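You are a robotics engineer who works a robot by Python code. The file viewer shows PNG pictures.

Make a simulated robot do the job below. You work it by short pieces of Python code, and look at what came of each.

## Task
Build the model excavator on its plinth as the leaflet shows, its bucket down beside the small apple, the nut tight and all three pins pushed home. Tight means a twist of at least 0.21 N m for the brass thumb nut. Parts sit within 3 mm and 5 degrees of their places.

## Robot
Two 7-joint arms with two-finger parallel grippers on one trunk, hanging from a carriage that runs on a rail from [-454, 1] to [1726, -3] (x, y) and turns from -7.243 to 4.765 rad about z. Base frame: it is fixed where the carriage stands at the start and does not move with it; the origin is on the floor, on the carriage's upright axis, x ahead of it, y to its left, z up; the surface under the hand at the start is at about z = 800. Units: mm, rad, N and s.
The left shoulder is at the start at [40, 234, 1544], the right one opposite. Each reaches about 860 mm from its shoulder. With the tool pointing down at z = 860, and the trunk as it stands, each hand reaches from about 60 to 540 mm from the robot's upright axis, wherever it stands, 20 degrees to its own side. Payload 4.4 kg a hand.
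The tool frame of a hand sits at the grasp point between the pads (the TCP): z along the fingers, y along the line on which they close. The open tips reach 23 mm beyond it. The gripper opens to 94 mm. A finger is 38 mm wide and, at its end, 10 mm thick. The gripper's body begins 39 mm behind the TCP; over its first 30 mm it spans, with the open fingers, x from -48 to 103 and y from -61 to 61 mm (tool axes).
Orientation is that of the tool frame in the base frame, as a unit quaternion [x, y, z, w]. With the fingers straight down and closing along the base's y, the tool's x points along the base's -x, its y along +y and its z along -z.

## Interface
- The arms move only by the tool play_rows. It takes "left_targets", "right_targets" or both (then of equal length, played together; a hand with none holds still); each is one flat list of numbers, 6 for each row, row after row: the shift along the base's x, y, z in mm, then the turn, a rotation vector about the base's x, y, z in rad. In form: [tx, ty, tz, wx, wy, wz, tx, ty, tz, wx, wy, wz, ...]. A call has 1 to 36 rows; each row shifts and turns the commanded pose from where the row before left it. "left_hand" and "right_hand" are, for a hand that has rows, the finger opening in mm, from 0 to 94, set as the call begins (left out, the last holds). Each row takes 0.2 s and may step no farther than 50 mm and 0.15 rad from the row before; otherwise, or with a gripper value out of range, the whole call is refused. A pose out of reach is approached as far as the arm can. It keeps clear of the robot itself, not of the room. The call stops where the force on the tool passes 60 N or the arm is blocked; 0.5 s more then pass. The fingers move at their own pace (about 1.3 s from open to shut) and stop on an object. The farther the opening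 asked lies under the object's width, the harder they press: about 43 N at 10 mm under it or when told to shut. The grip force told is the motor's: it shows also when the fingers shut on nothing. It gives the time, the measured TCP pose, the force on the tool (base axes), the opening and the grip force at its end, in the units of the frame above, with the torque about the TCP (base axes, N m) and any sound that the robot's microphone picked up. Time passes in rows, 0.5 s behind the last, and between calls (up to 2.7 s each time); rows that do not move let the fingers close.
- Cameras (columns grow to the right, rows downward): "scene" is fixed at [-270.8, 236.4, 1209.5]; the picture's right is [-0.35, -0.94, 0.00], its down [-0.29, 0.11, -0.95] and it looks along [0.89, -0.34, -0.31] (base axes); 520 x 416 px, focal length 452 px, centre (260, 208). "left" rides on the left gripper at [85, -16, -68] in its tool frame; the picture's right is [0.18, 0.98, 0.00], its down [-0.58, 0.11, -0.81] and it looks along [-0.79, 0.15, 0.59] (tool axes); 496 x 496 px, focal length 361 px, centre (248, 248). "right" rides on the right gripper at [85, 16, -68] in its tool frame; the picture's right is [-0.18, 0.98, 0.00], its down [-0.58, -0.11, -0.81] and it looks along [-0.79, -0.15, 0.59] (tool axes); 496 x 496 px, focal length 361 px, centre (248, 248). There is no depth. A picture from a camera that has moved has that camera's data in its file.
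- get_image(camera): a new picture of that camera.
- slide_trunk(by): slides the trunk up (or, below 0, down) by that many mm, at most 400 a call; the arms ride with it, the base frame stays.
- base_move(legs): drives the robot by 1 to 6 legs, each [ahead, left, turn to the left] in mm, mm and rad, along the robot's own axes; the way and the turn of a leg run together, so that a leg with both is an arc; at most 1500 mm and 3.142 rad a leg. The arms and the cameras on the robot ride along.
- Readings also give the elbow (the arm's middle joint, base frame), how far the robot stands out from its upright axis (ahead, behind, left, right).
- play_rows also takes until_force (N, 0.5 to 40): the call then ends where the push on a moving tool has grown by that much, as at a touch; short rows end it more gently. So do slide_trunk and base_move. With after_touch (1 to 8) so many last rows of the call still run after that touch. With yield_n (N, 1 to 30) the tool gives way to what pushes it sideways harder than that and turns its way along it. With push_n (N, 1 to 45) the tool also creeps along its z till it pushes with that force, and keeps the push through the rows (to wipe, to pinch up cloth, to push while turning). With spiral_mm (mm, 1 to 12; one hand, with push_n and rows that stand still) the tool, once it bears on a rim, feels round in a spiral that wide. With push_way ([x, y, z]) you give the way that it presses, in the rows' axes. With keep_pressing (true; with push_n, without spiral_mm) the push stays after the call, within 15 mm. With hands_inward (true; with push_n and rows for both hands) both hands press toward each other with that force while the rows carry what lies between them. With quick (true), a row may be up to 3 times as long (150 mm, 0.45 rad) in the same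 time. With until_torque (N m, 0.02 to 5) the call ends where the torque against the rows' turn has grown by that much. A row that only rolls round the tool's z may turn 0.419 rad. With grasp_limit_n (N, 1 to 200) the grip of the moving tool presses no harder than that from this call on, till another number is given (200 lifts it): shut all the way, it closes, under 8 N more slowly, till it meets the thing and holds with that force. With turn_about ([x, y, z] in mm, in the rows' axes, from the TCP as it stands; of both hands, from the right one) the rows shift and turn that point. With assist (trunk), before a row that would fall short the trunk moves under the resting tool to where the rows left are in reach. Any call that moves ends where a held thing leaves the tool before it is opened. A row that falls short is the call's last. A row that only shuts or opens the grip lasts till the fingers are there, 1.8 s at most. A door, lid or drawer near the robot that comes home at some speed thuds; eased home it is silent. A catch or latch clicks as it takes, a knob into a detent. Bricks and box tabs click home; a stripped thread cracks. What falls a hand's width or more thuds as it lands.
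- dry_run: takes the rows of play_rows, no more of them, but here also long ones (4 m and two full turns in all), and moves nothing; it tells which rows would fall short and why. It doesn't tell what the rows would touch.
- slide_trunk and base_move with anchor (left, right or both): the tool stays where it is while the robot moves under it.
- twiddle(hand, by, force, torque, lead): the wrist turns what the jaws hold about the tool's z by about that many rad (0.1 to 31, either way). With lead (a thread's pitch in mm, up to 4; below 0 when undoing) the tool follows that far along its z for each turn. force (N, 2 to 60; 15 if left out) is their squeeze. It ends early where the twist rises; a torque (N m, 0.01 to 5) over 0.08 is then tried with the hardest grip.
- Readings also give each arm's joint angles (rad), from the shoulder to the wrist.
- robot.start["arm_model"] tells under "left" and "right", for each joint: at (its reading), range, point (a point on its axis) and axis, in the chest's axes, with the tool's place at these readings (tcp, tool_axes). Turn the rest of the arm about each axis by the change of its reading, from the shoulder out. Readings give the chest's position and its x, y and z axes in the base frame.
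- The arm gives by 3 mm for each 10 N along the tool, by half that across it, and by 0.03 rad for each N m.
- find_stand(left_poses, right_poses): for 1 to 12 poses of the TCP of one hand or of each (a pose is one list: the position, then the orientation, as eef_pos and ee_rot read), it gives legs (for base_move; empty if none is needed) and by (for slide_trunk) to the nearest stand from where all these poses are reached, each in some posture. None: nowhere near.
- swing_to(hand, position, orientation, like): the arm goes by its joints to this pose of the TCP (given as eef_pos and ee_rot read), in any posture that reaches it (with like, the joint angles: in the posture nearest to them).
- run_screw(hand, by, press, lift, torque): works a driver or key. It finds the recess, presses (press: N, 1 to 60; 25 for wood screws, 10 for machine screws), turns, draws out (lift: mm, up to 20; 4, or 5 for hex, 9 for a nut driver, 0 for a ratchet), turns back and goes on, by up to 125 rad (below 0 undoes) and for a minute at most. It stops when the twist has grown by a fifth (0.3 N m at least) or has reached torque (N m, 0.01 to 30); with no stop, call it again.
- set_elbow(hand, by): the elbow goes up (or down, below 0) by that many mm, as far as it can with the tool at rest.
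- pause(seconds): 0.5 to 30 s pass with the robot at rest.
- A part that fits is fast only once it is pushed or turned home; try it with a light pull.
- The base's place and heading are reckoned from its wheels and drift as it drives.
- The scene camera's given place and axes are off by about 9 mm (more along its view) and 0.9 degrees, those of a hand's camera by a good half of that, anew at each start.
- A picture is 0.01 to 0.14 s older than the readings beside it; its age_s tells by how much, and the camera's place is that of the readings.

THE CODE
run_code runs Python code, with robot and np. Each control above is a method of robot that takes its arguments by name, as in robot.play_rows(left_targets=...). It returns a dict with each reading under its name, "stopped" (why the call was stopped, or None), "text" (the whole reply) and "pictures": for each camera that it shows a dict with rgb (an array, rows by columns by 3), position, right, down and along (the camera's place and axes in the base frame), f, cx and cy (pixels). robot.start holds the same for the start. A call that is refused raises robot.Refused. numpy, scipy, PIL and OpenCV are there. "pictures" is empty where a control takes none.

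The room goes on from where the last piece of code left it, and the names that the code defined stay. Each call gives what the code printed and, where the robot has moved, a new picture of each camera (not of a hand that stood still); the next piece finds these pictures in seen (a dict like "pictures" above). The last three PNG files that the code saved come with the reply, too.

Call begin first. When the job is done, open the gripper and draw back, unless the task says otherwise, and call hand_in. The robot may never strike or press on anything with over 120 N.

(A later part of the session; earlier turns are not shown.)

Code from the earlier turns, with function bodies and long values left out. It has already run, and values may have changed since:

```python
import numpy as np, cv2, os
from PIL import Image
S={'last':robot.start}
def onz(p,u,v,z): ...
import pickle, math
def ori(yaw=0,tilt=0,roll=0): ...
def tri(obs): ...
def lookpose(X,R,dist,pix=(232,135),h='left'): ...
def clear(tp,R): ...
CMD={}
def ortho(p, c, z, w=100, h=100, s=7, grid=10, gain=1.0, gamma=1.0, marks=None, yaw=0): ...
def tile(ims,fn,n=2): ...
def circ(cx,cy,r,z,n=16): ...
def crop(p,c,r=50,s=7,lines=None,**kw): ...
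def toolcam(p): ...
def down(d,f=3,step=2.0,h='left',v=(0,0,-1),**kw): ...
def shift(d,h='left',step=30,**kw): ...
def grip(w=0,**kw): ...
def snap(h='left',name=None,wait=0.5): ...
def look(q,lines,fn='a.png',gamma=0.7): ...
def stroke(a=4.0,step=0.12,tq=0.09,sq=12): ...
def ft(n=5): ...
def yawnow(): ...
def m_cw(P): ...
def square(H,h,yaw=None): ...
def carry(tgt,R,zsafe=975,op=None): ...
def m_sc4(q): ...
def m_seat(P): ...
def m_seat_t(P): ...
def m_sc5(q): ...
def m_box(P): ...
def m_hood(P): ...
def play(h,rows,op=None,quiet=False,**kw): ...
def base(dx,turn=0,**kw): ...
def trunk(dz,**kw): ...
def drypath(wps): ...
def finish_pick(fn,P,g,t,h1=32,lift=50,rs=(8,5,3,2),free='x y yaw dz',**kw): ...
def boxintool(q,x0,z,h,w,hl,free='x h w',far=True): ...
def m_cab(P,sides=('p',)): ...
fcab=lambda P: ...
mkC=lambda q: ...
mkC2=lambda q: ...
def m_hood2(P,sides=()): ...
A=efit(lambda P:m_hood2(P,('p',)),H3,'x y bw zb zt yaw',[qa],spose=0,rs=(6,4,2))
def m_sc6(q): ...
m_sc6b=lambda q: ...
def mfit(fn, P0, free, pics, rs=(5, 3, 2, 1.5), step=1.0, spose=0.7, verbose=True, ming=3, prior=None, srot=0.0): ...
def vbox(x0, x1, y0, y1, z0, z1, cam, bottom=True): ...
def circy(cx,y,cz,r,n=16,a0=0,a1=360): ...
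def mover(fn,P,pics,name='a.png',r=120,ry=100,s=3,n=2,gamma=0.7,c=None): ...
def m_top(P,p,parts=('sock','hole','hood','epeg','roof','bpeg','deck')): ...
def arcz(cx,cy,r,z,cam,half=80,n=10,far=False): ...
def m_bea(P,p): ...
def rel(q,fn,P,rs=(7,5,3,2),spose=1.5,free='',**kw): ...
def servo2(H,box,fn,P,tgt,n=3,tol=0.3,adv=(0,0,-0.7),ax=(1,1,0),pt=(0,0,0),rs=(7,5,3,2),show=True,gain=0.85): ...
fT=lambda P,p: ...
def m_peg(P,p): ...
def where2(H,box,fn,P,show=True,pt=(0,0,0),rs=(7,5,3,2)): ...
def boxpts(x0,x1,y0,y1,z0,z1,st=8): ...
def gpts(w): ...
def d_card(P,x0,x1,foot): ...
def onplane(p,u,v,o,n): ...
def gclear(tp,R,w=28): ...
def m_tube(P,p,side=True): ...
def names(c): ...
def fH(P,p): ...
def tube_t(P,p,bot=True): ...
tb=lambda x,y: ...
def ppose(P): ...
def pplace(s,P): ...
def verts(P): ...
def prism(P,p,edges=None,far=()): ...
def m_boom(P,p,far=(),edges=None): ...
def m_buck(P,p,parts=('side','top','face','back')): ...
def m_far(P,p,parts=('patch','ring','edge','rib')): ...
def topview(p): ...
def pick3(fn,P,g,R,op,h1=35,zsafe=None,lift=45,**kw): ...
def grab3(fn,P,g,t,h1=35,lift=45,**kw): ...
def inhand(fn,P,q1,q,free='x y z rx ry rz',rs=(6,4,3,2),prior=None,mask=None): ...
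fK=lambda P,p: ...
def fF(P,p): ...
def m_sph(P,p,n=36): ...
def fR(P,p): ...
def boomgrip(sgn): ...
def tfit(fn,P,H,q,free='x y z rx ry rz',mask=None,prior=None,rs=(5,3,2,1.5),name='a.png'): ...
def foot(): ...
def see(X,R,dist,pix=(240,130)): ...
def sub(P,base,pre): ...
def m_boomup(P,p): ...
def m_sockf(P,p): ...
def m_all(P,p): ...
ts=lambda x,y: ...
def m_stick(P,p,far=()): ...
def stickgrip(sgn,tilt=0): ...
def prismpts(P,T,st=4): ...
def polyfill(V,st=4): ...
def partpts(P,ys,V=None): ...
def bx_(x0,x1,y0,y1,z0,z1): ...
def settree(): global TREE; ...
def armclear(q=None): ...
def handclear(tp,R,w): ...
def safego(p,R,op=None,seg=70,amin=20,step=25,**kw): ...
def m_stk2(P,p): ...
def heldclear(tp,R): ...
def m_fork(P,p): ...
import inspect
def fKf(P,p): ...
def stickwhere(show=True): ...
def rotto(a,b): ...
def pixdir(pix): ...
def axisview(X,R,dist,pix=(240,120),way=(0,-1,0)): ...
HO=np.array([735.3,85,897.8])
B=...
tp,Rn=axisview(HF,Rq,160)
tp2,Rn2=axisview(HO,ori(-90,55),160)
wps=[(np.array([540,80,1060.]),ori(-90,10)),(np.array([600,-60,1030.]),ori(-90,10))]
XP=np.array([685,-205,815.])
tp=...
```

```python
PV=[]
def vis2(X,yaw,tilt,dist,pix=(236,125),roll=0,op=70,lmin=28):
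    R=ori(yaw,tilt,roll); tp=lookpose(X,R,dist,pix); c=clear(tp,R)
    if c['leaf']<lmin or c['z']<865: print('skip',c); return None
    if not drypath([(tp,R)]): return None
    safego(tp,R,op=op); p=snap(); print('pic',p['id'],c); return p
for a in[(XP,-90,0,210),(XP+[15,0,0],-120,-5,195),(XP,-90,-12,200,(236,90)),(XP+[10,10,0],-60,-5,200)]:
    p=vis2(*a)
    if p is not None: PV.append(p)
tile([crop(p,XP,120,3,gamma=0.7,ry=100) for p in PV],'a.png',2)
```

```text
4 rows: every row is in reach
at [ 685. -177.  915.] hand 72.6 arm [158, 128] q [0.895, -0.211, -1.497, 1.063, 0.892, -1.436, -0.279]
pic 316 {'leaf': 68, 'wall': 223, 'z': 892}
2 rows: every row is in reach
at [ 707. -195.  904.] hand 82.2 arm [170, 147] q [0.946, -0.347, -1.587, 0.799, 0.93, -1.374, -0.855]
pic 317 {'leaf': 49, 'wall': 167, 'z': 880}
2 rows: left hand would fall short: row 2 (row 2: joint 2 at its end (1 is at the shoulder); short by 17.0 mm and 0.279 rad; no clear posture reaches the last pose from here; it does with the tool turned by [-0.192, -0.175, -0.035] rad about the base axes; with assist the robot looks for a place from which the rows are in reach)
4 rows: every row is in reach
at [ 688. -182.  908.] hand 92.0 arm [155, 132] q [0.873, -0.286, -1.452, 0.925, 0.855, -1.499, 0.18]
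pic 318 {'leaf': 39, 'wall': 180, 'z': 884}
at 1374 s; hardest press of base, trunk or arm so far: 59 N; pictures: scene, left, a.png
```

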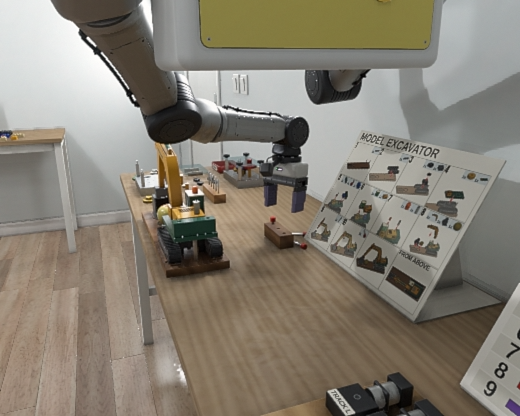

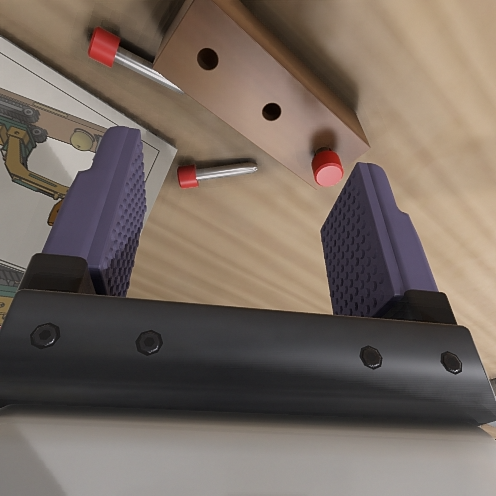

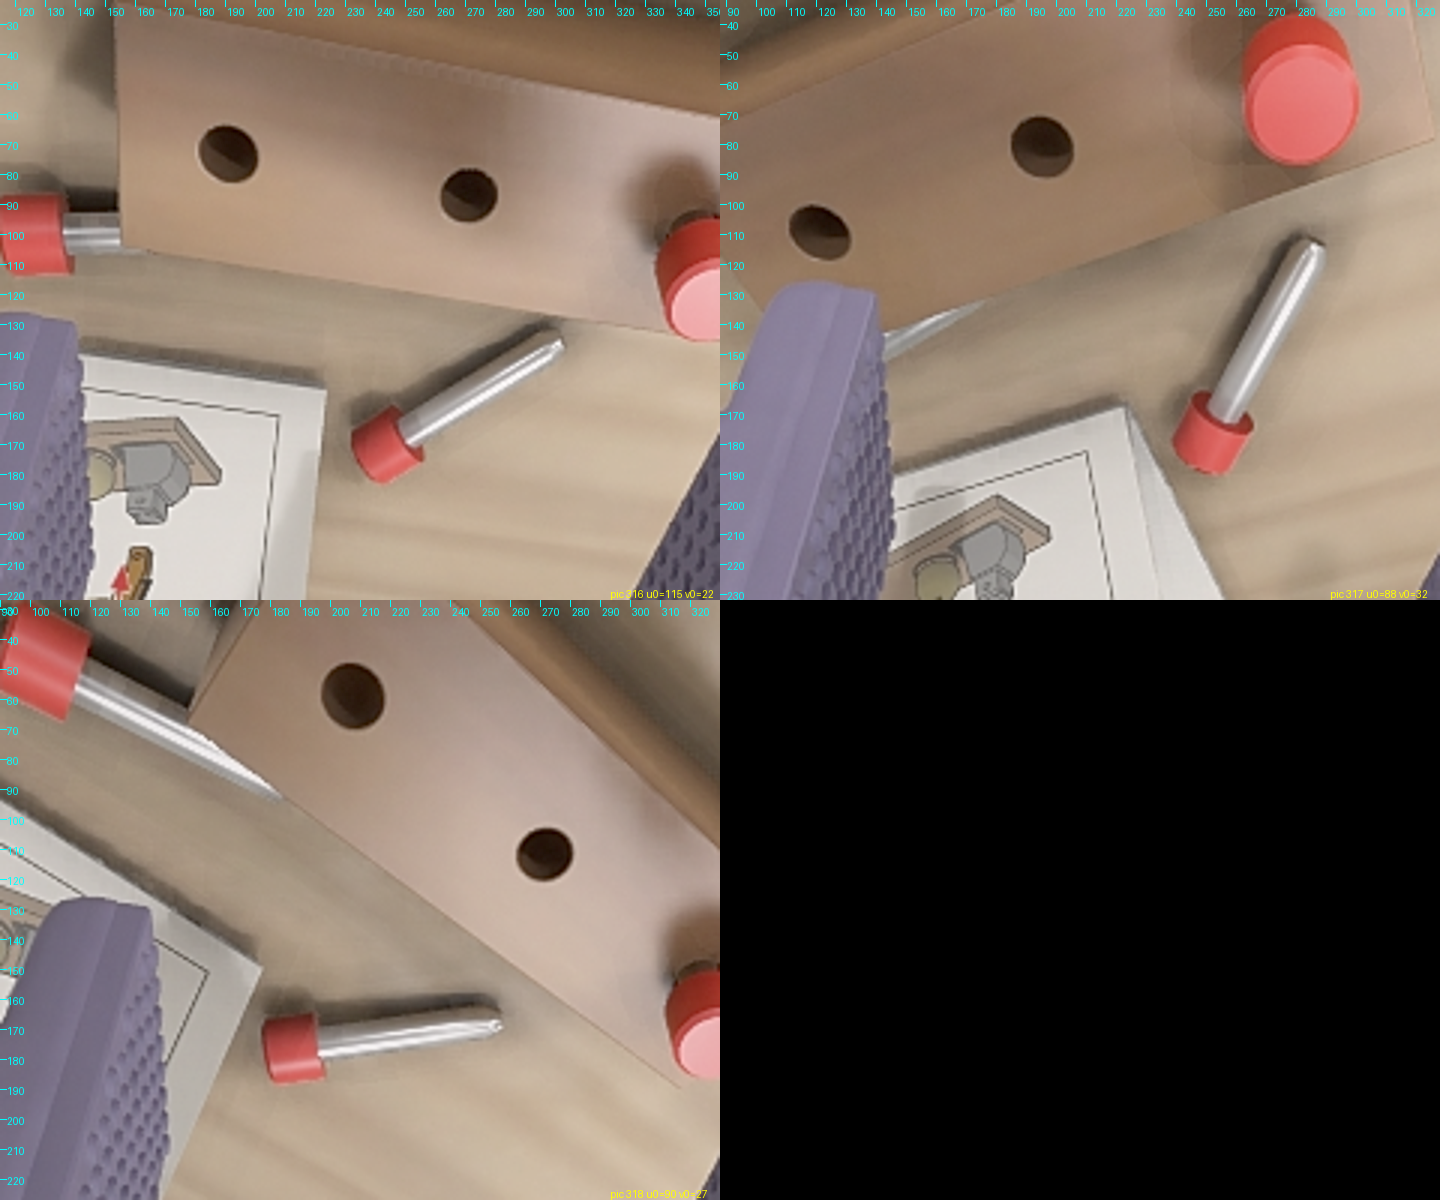

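```python
def pinframe(P):
    az,el=math.radians(P['az']),math.radians(P['el']); a=np.array([math.cos(el)*math.cos(az),math.cos(el)*math.sin(az),math.sin(el)])
    if 'R0' in P: a=P['R0']@a
    return np.array([P['x'],P['y'],P['z']]),a
def m_pin(P,p,parts=('head','shaft','tip')):
    o,a=pinframe(P); v=p['position']-o; e1=np.cross(a,v); e1/=np.linalg.norm(e1); e2=np.cross(e1,a); s=[]
    def arc(t,r,a0,a1,n):
        A=np.radians(np.linspace(a0,a1,n+1)); X=o+a*t+r*(np.cos(A)[:,None]*e2+np.sin(A)[:,None]*e1); return [np.array([X[i],X[i+1]]) for i in range(n)]
    def sil(t0,r0,t1,r1):
        out=[]
        for sg in(1,-1):
            d=v@e2; k0=r0/d; k1=r1/d
            out.append(np.array([o+a*t0+r0*(sg*math.sqrt(1-k0*k0)*e1+k0*e2),o+a*t1+r1*(sg*math.sqrt(1-k1*k1)*e1+k1*e2)]))
        return out
    if 'head' in parts:
        s+=sil(-P['lh'],P['rh'],0,P['rh'])+arc(0,P['rh'],-80,80,8)+arc(-P['lh'],P['rh'],-80,80,8)
    if 'top' in parts: s+=arc(-P['lh'],P['rh'],100,260,8)
    if 'under' in parts: s+=arc(0,P['rh'],-80,80,8)
    if 'shaft' in parts: s+=sil(P.get('s0',4),P['rs'],P.get('s1',P['ls']-P['lt']),P['rs'])
    if 'tip' in parts: s+=sil(P['ls']-P['lt'],P['rs'],P['ls'],P['rt'])+(arc(P['ls'],P['rt'],110,250,3) if (v-a*P['ls'])@a>0 else arc(P['ls'],P['rt'],-70,70,3))
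    return s
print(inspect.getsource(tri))
A=tri([PV[0],PV[1],PV[2]],[(250,166),(257,159),(195,174)]); B=tri([PV[0],PV[1],PV[2]],[(302,136),(286,102),(257,168)]); print(A,B)
```

```text
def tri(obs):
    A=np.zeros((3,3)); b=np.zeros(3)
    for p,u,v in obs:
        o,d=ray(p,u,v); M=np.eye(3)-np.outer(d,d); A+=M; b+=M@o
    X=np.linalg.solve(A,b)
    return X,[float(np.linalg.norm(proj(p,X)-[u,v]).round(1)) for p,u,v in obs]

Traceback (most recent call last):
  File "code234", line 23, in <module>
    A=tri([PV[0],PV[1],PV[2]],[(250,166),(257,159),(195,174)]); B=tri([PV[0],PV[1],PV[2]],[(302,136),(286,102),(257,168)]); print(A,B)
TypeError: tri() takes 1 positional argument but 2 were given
at 1374 s; hardest press of base, trunk or arm so far: 59 N; pictures: none, as the robot has not moved
```

```python
A=tri([(PV[0],250,166),(PV[1],257,159),(PV[2],195,174)]); B=tri([(PV[0],302,136),(PV[1],286,102),(PV[2],257,168)]); print(A,B)
d=B[0]-A[0]; print(np.linalg.norm(d))
PN2=dict(x=A[0][0],y=A[0][1],z=A[0][2],az=math.degrees(math.atan2(d[1],d[0])),el=-6,rh=7,lh=11,rs=3.6,ls=np.linalg.norm(d),lt=5,rt=1.6)
PN2=mfit(m_pin,PN2,'x y z az el rh lh rs ls lt rt',PV,rs=(4,3,2,1.5),spose=0.6,step=0.7)
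mover(m_pin,PN2,PV,r=48,ry=48,s=7)
```

```text
(array([ 700.234, -241.437,  803.434]), [3.3, 6.2, 2.5]) (array([ 726.281, -211.907,  805.823]), [2.9, 7.0, 3.0])
39.448127668056436
x=699.28(0.38) y=-240.41(1.09) z=807.85(1.44) az=43.78(0.24) el=-14.44(0.41) rh=6.43(0.06) lh=10.62(0.11) rs=2.46(0.03) ls=38.67(0.33) lt=1.77(0.22) rt=1.13(0.19) | n [159, 174, 163] rms 0.40 off [[0.5, 0.9, 1.0], [-0.4, -0.4, -0.5], [-0.1, -0.4, -0.5]]
at 1374 s; hardest press of base, trunk or arm so far: 59 N; pictures: a.png
```

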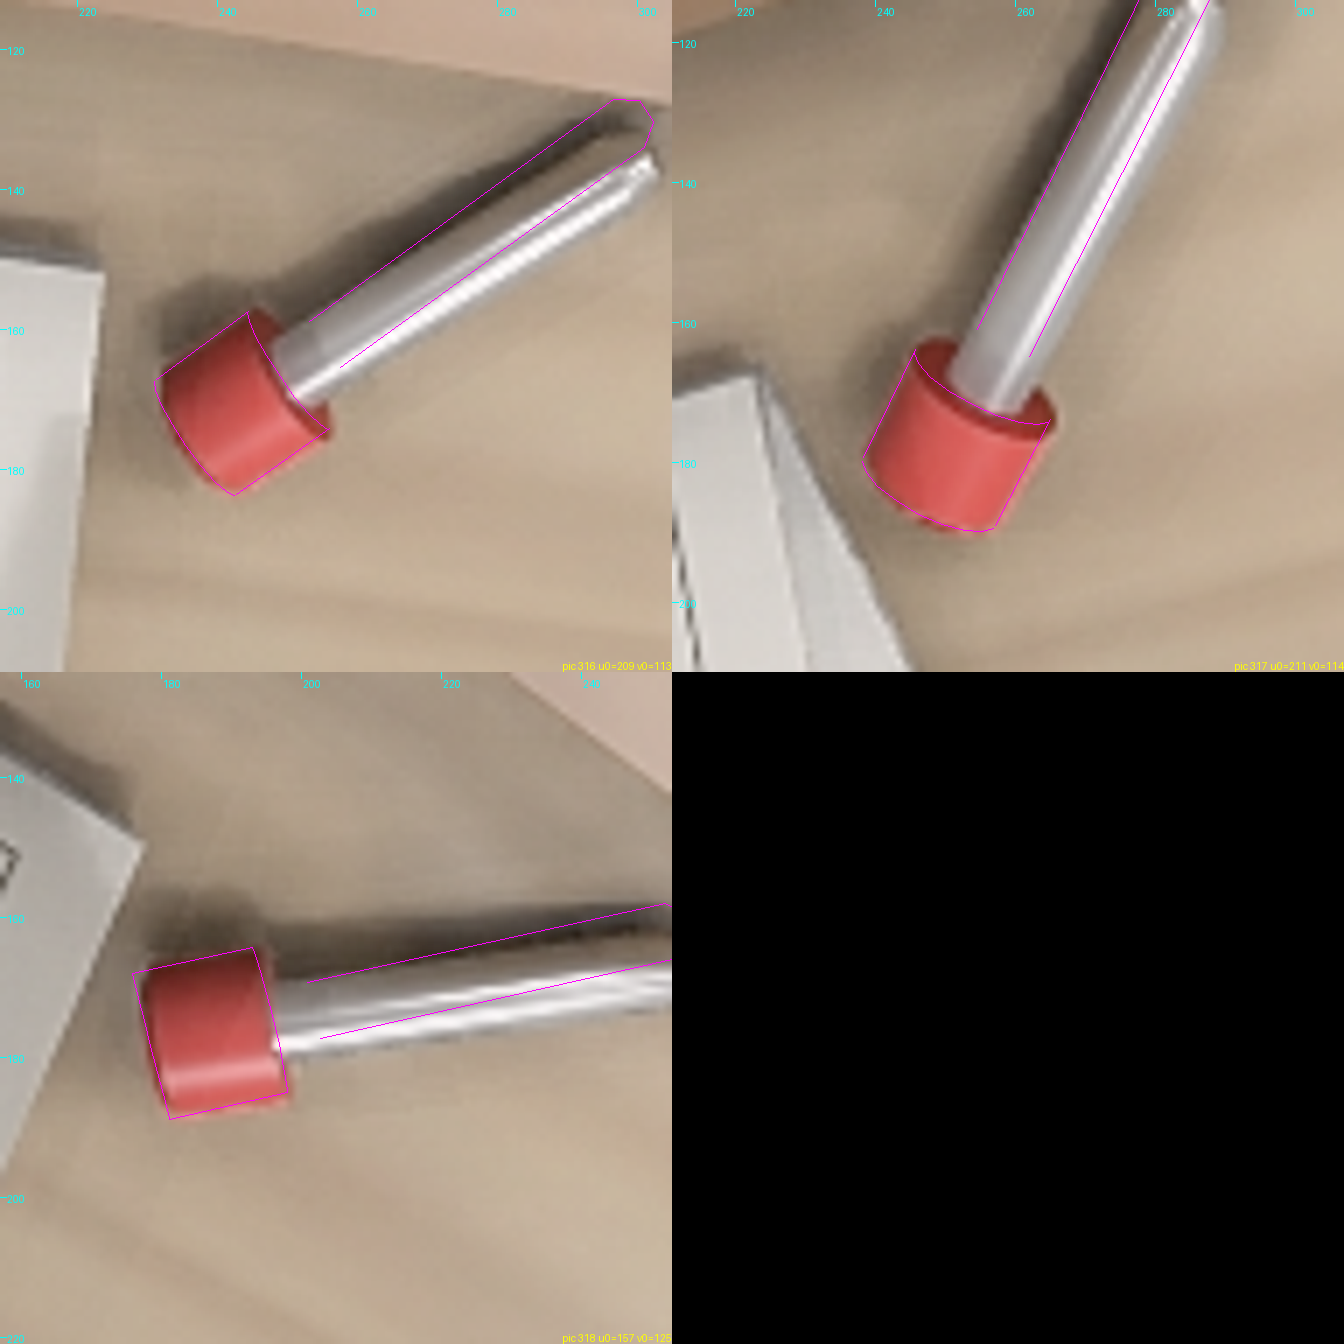

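```python
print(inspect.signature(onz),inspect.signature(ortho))
for p,uv in zip(PV,[(302.3,136.5),(286.5,102),(257,168.5)]): print('tip',onz(p,*uv,803.3).round(1))
hd=lambda P,p:m_pin(P,p,('head',))
PN2.update(z=806.5,el=-5,az=46,rs=3.5,ls=38.5,lt=4,rt=1.8)
PN2=mfit(hd,PN2,'x y rh lh',PV,rs=(3,2,1.5),spose=0.6,step=0.7)
mover(m_pin,PN2,PV,r=50,ry=40,s=7,c=np.array([710,-230,805]))
Image.fromarray(crop(PV[2],(140,75),70,10,gamma=0.7,ry=55)).save('b.png')
```

```text
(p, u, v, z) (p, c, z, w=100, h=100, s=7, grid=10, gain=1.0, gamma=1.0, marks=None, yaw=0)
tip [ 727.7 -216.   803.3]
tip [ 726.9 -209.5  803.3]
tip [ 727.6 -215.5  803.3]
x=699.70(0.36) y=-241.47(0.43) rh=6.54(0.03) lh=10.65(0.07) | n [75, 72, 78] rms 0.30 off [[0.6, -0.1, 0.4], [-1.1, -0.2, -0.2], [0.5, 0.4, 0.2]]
at 1374 s; hardest press of base, trunk or arm so far: 59 N; pictures: a.png, b.png
```

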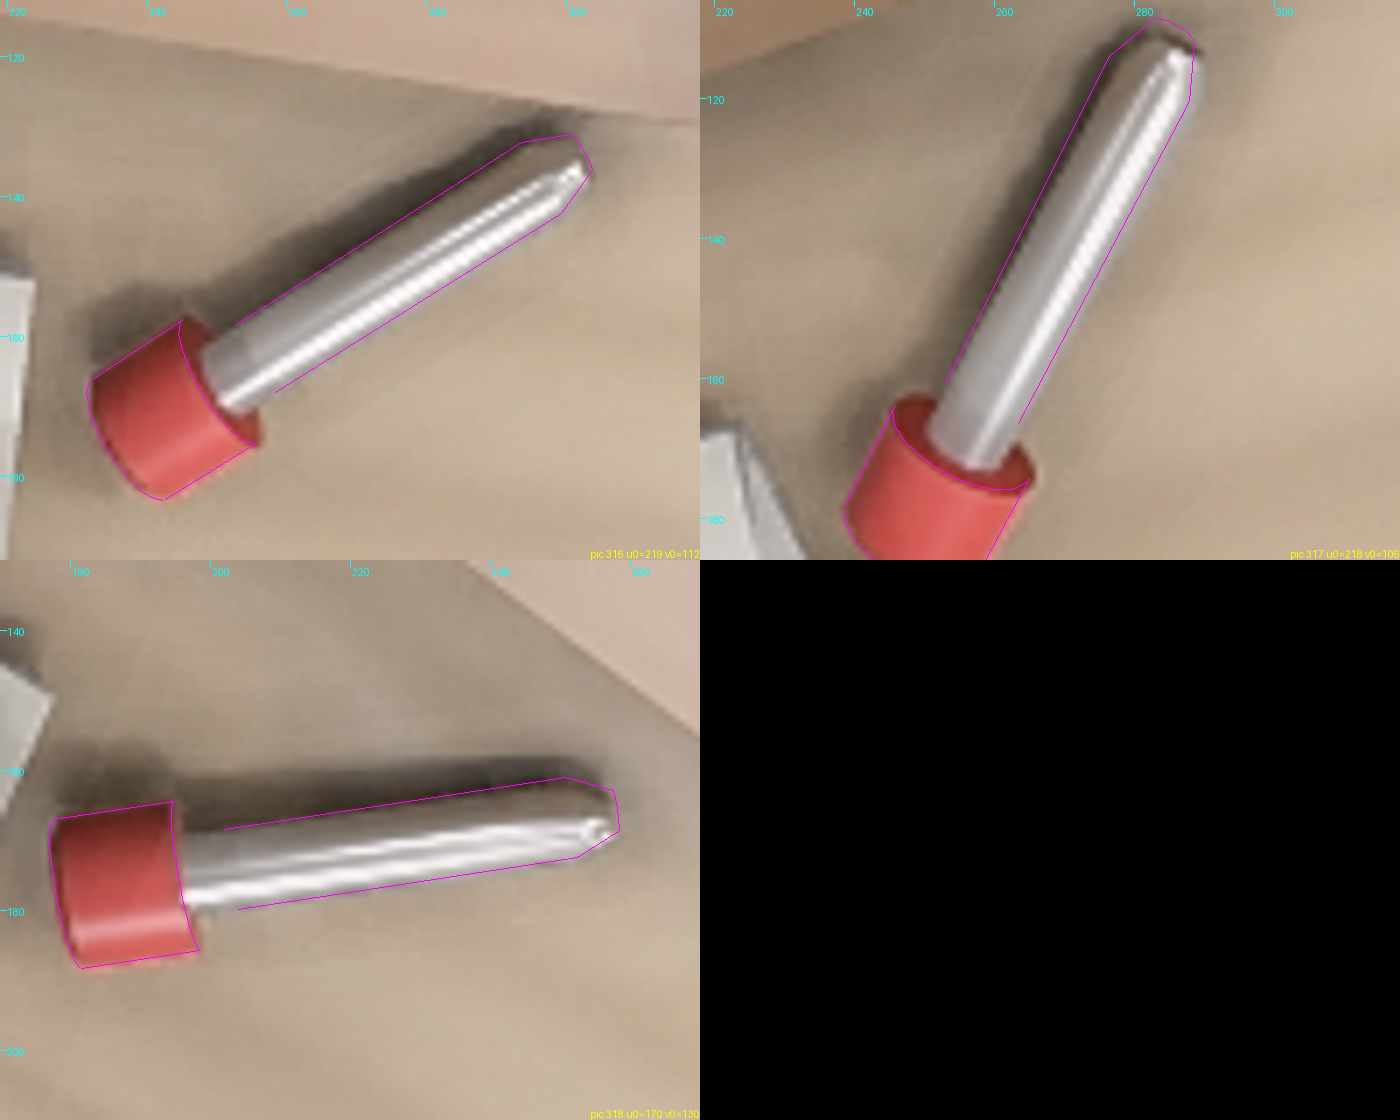

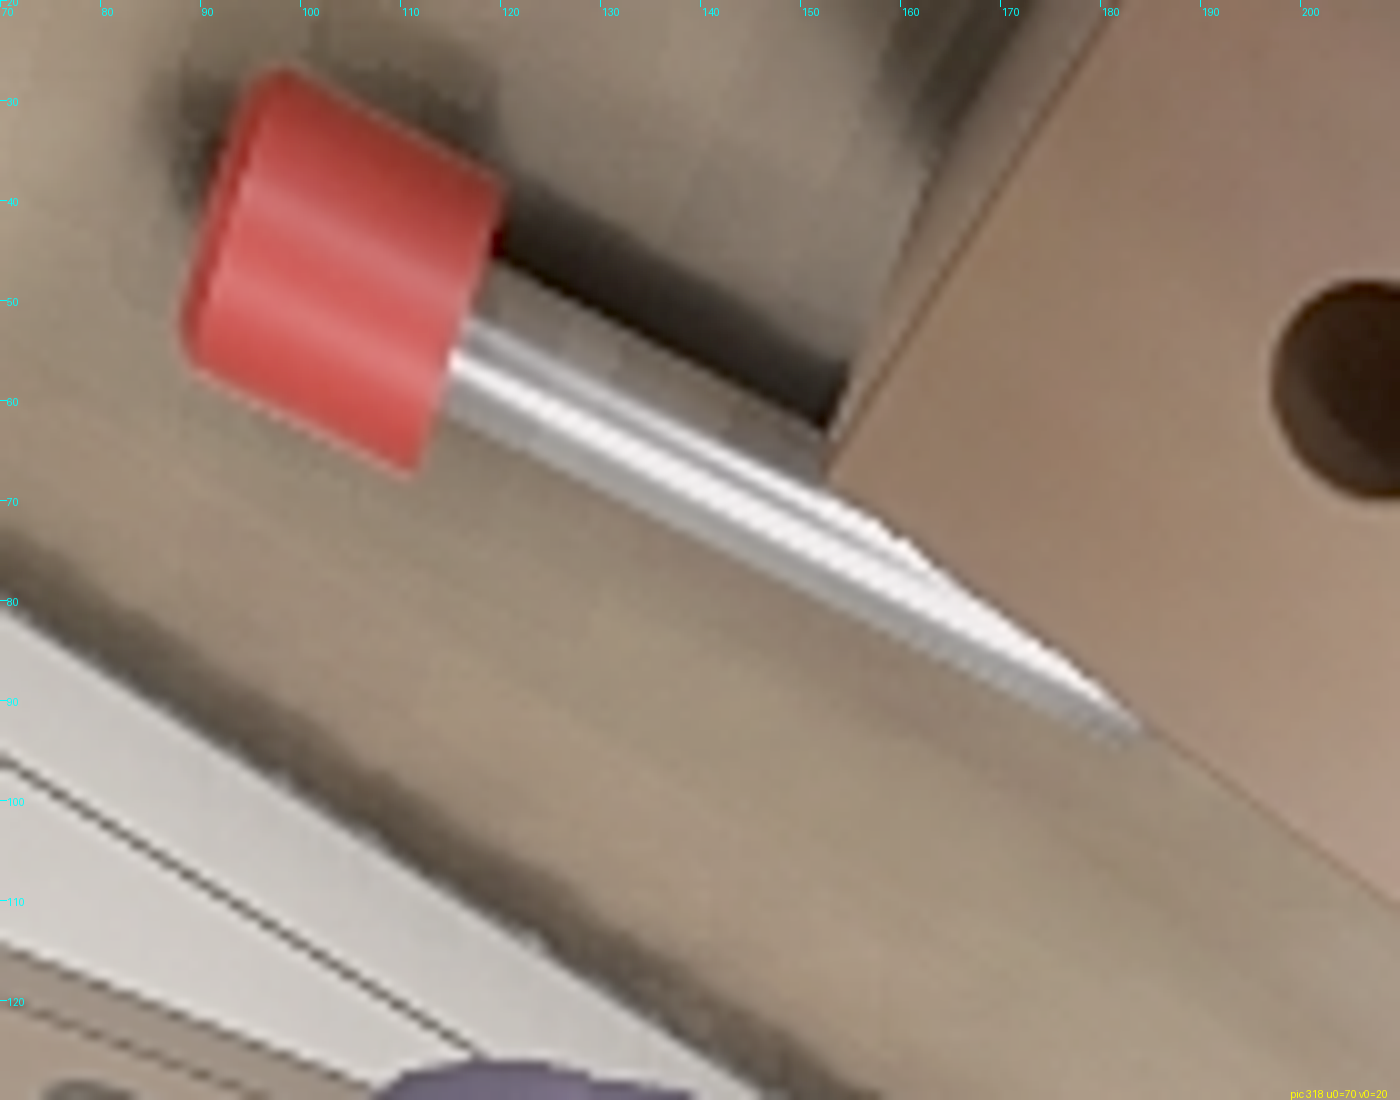

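```python
PN2.update(az=44.5,ls=38.0,lt=3.5)
PN1=dict(PN2,x=730.5,y=-175.5,z=835,az=0,el=-90)
ht=lambda P,p:m_pin(P,p,('head','top'))
PN1=mfit(ht,PN1,'x y z',PV,rs=(7,5,3,2,1.5),spose=0.6,step=0.7)
mover(ht,PN1,PV,r=35,ry=35,s=7,n=3)
o3=onz(PV[2],115.5,53,806.5); t3=onz(PV[2],183,90,803.5); print(o3,t3)
PN3=dict(PN2,x=o3[0],y=o3[1],az=math.degrees(math.atan2(t3[1]-o3[1],t3[0]-o3[0])))
PN3=mfit(hd,PN3,'x y az',[PV[0],PV[2]],rs=(5,3,2,1.5),spose=0.6,step=0.7)
mover(m_pin,PN3,[PV[0],PV[2]],r=50,ry=35,s=7,name='b.png')
Image.fromarray(ortho(PV[2],(685,-200),833,w=140,h=110,s=8)).save('c.png')
print('leaf corner',onz(PV[0],223.5,151.5,800),onz(PV[2],177,149,800),onz(PV[2],70,81,800))
```

```text
x=730.74(0.36) y=-170.30(0.37) z=843.47(0.45) | n [100, 96, 94] rms 0.34 off [[0.2, 0.5, 0.3], [0.6, -0.4, 0.1], [-0.7, -0.1, -0.4]]
[ 630.739 -206.323  806.5  ] [ 665.284 -202.516  803.5  ]
x=630.93(0.43) y=-206.17(0.47) az=7.91(0.33) | n [75, 77] rms 0.28 off [[0.0, -0.3, 0.4], [-0.0, 0.3, 1.0]]
leaf corner [ 681.898 -238.214  800.   ] [ 682.518 -236.957  800.   ] [ 618.612 -237.017  800.   ]
at 1374 s; hardest press of base, trunk or arm so far: 59 N; pictures: a.png, b.png, c.png
```

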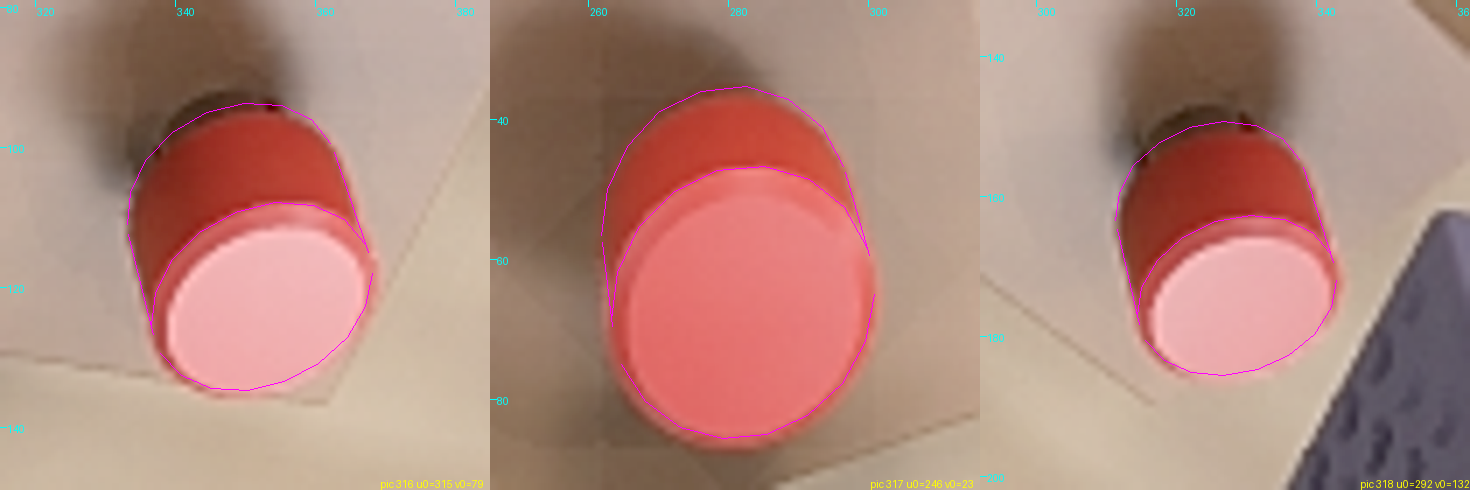

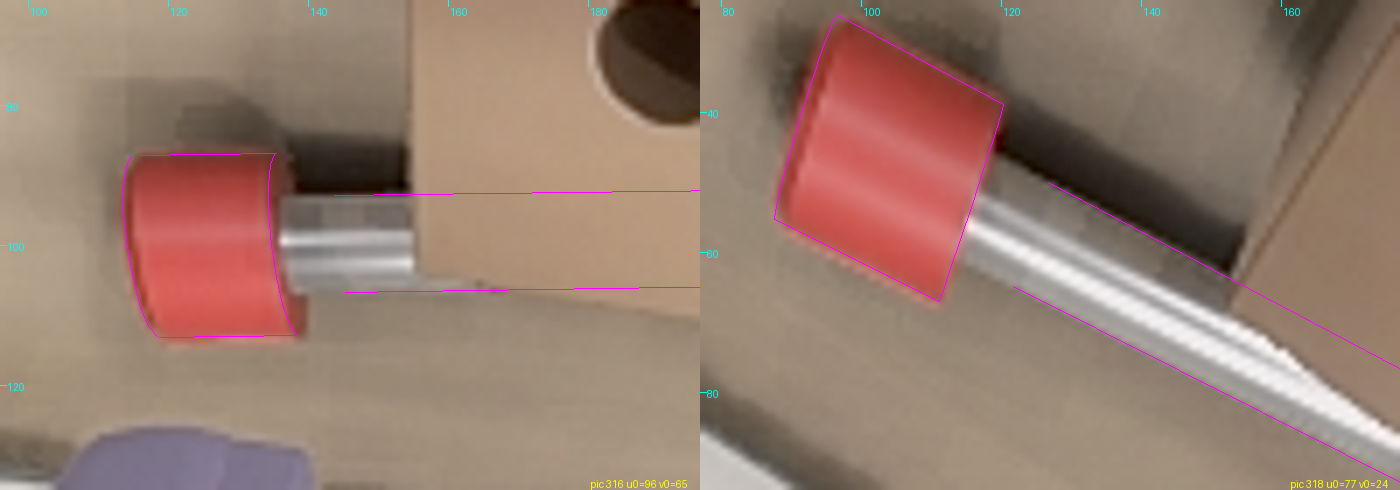

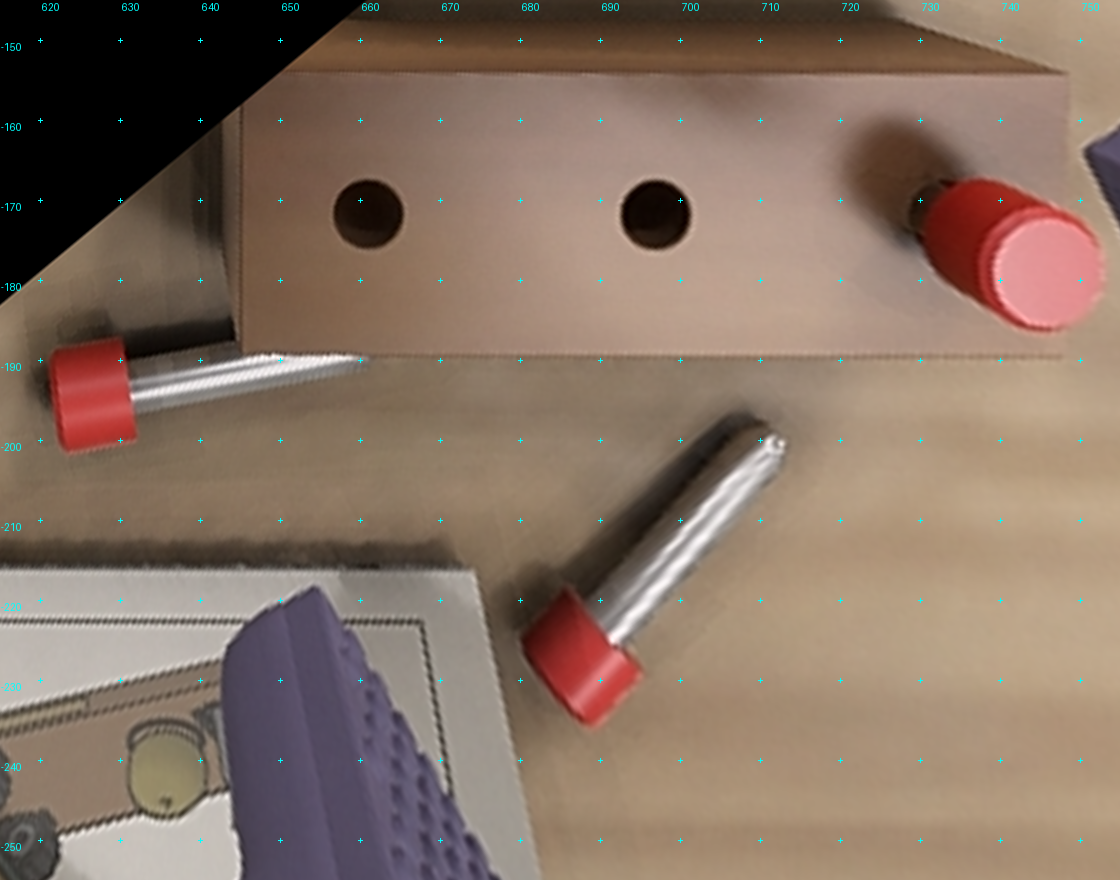

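```python
R1=ori(-90,0); tg=np.array([730.7,-170.3,867.7])
drypath([(tg+[0,0,50],R1),(tg,R1)])
print(robot.start['arm_model']['left'].keys())
print([ (j['range']) for j in robot.start['arm_model']['left']['joints']] if 'joints' in robot.start['arm_model']['left'] else robot.start['arm_model']['left'])
```

```text
3 rows: every row is in reach
dict_keys(['at', 'range', 'point', 'axis', 'slides', 'tcp', 'tool_axes'])
{'at': [0.551, 0.23667, -0.47211, 1.50657, 0.45501, -1.89805, 0.4667], 'range': [[-1.15192, 2.96706], [-0.40143, 2.56563], [-2.56563, 2.56563], [0.03491, 2.51327], [-2.86234, 2.86234], [-2.00713, 2.00713], [-3.00197, 3.00197]], 'point': [[40.0, 161.4, 0.0], [40.0, 234.3, 0.0], [97.2, 260.7, -93.0], [256.1, 308.4, -298.4], [358.4, 272.2, -291.5], [545.6, 177.9, -220.4], [545.6, 177.9, -275.4]], 'axis': [[0.0, -1.0, 0.0], [0.852, 0.0, 0.5235], [-0.5089, -0.2345, 0.8283], [-0.2781, -0.8658, -0.416], [-0.8456, 0.4261, -0.3215], [-0.45, -0.893, 0.0001], [0.0, 0.0001, 1.0]], 'slides': [False, False, False, False, False, False, False], 'tcp': [545.6, 177.9, -382.4], 'tool_axes': [[-1.0, 0.0001, 0.0], [0.0001, 1.0, -0.0001], [0.0, -0.0001, -1.0]]}
at 1374 s; hardest press of base, trunk or arm so far: 59 N; pictures: scene
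```

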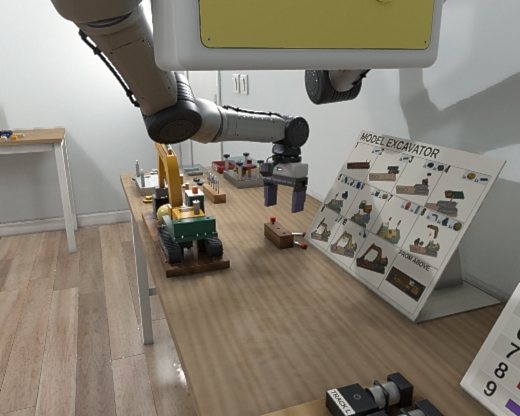

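```python
safego(tg+[0,0,40],R1,op=32)
q=snap(); t,Q=rel(q,ht,PN1,(5,3,2,1.5),step=0.7); print('rel',t-tg,Q['_off'])
e=(tg-t)*[1,1,0]; shift(e,quiet=True)
r=shift([0,0,-28],step=5,until_force=3.5,quiet=True); assert not r['stopped']
q=snap(); t,Q=rel(q,ht,PN1,(5,3,2,1.5),step=0.7); print('rel',t-tg,Q['_off'],q['TP']-tg)
look(q,np.array(ht(Q,q))+Q['_off'][0]); print(armclear(),S['last']['left_joint angles'])
```

```text
at [ 731. -170.  908.] hand 71.1 arm [165, 122] q [0.93, -0.257, -1.47, 0.857, 0.927, -1.365, -0.419]
rel [-0.854 -1.671 38.725] [[1.236 1.136 1.157]]
rel [ 0.323 -0.485 12.093] [[0.177 1.982 0.442]] [ 0.501  1.497 12.535]
[160, 112] [0.899, -0.297, -1.475, 0.737, 0.911, -1.295, -0.473]
at 1379 s; hardest press of base, trunk or arm so far: 59 N; pictures: scene, left, a.png
```

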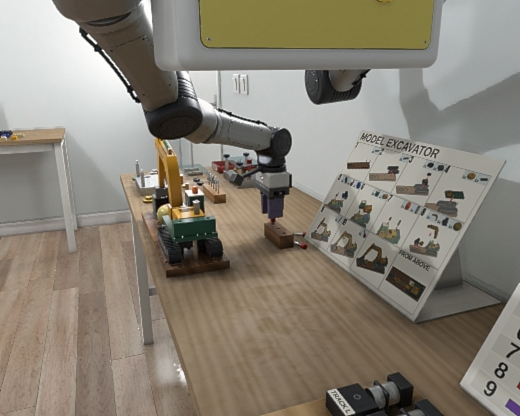

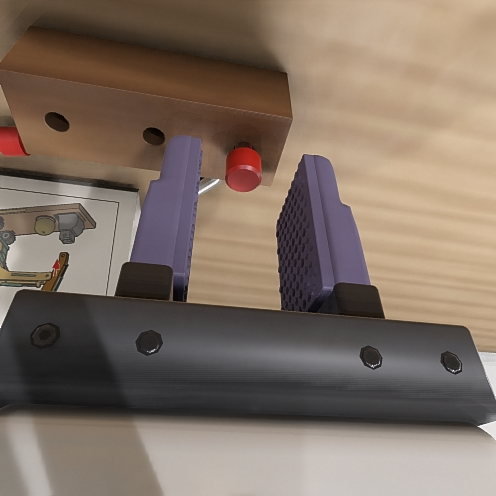

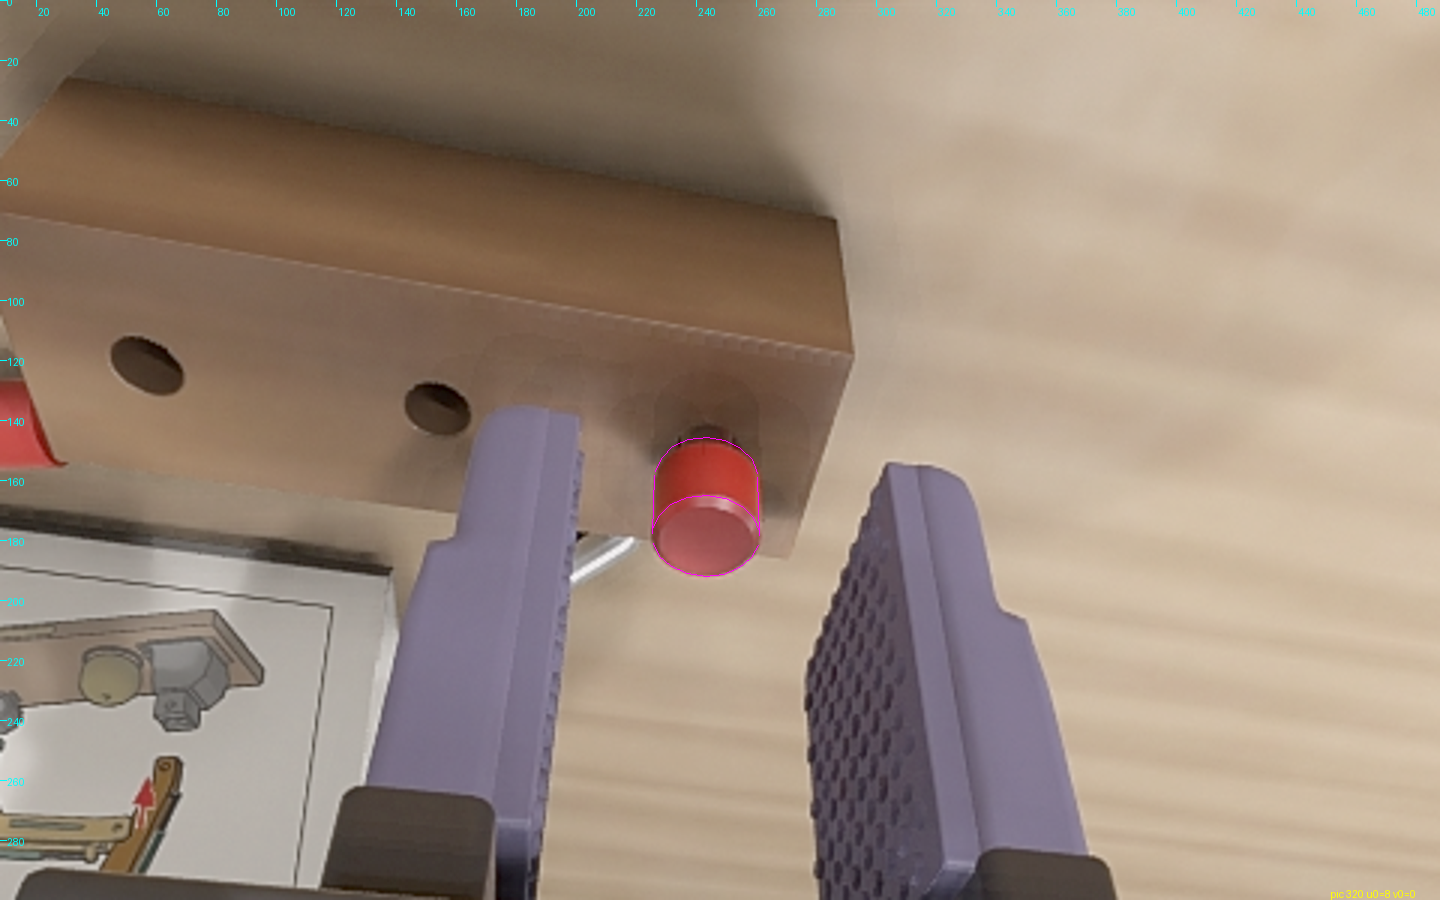

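```python
e=tg-t; r=shift(e,step=2,until_force=3.5,quiet=True); assert not r['stopped']
q=snap(); t,Q=rel(q,ht,PN1,(5,3,2,1.5),step=0.7); print('rel',t-tg,Q['_off'],q['TP']-tg)
grip(0); q1=snap(); print(S['last']['left_mean force'])
r=down(45,4,step=2.5,v=(0,0,1)); print(r['stopped'])
qh=snap(); print(S['last']['left_mean force'])
tile([crop(q1,(240,140),80,4,ry=80,gamma=0.7),crop(qh,(240,140),80,4,ry=80,gamma=0.7)],'a.png',2)
```

```text
rel [-0.352  0.99   1.724] [[ 0.292  1.83  -0.297]] [-0.06   2.82   1.427]
left p [ 730.2 -168.1  869.2] yaw -89.9 z [ 0.    -0.003 -1.   ] F [0.1, 0.7, -0.1] T [0.0, 0.02, 0.02] w 12.0 gf 42.8 | stop: None 
[-0.1, -0.16, 0.25]
left p [ 730.6 -167.5  913. ] yaw -89.9 z [ 0.001 -0.004 -1.   ] F [0.6, 0.7, 0.4] T [-0.01, 0.01, -0.02] w 11.9 gf 43.4 | stop: None 
None
[0.13, 0.17, -0.21]
at 1387 s; hardest press of base, trunk or arm so far: 59 N; pictures: scene, left, a.png
```

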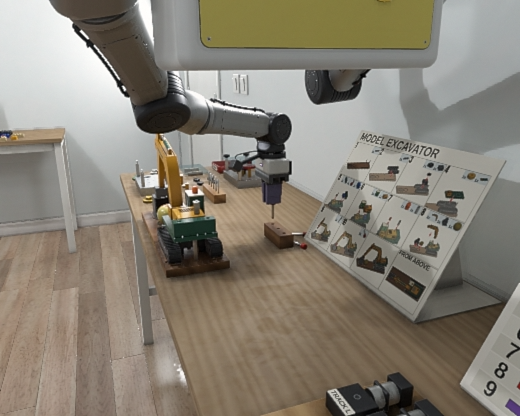

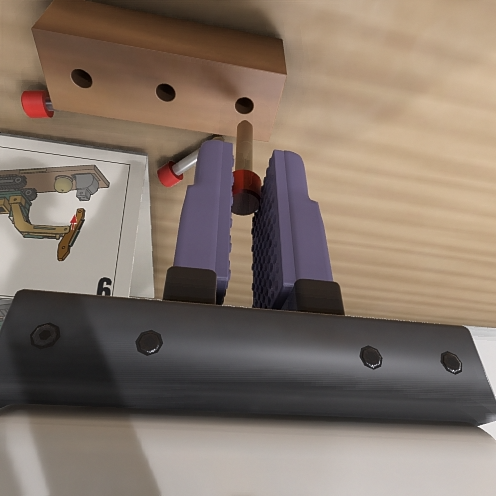

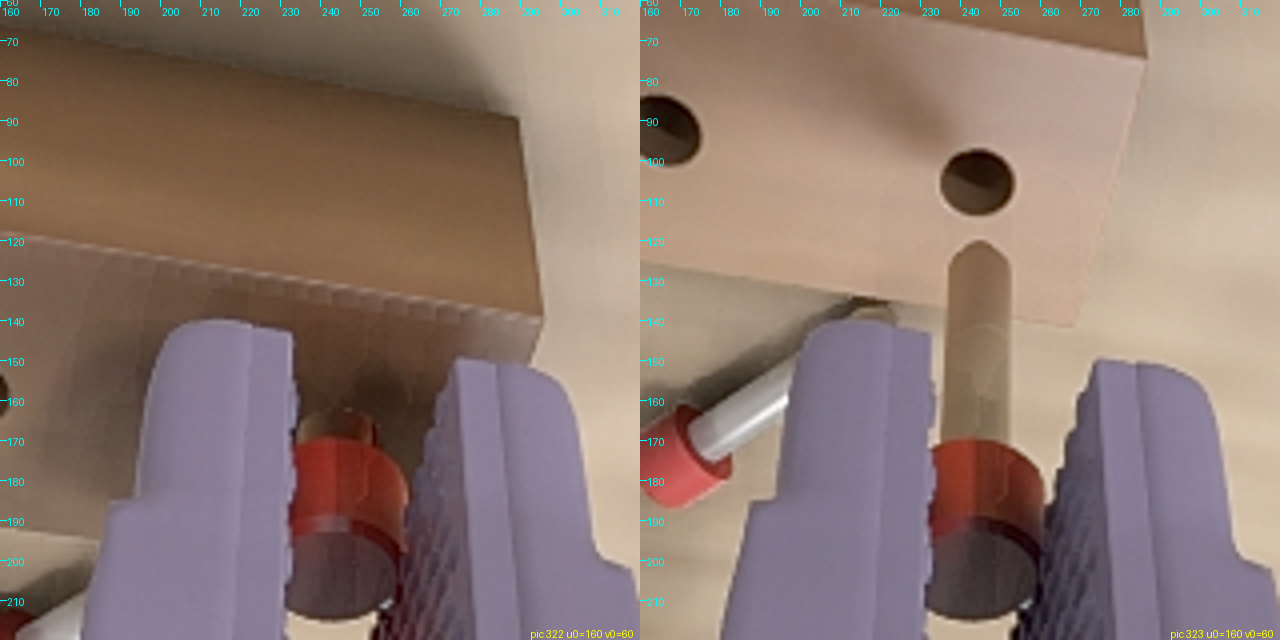

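```python
RP=np.array([[0,0,-1],[0,1,0],[1,0,0.]])
def m_pinh(P,p):
    s=m_pin(P,p,('shaft','tip')); h=m_pin(P,p,('head','top'))
    return s+h
def tpin(q,P,free='x y z az el',prior=None,fn=m_pinh,mask=None,name='a.png'):
    t_=toolcam(q); t_['mask']=q['mask'] if mask is None else mask
    Q=mfit(fn,P,free,[t_],rs=(4,3,2,1.5),spose=0,step=0.6,prior=prior,ming=2)
    o,a=pinframe(Q); print('head',o.round(2),'axis',a.round(4),'tip',(o+a*Q['ls']).round(2))
    Image.fromarray(crop(t_,o+a*14,60,10,lines=fn(Q,t_),ry=60,gamma=0.7)).save(name); return Q
M_=np.zeros((496,496),np.uint8); M_[138:,:234]=1; M_[148:,259:]=1
HP1=dict(PN2,R0=RP,x=0,y=0,z=25.5,az=0,el=0,s0=8)
HP1=tpin(qh,HP1,'x y z az el rs rt lt',prior=dict(y=(0,0.3),z=(25.5,0.7),x=(1,1.5)),mask=M_)
# hole of the block as seen now
def m_hole(P,p): return circ(P['x'],P['y'],P['z'],P['r'])
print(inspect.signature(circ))
```

```text
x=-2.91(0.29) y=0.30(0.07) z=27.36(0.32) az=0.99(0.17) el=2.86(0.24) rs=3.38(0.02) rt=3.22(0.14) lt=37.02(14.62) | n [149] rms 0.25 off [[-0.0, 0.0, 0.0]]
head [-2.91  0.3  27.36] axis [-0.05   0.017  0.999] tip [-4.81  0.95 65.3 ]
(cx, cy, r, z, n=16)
at 1387 s; hardest press of base, trunk or arm so far: 59 N; pictures: a.png
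```

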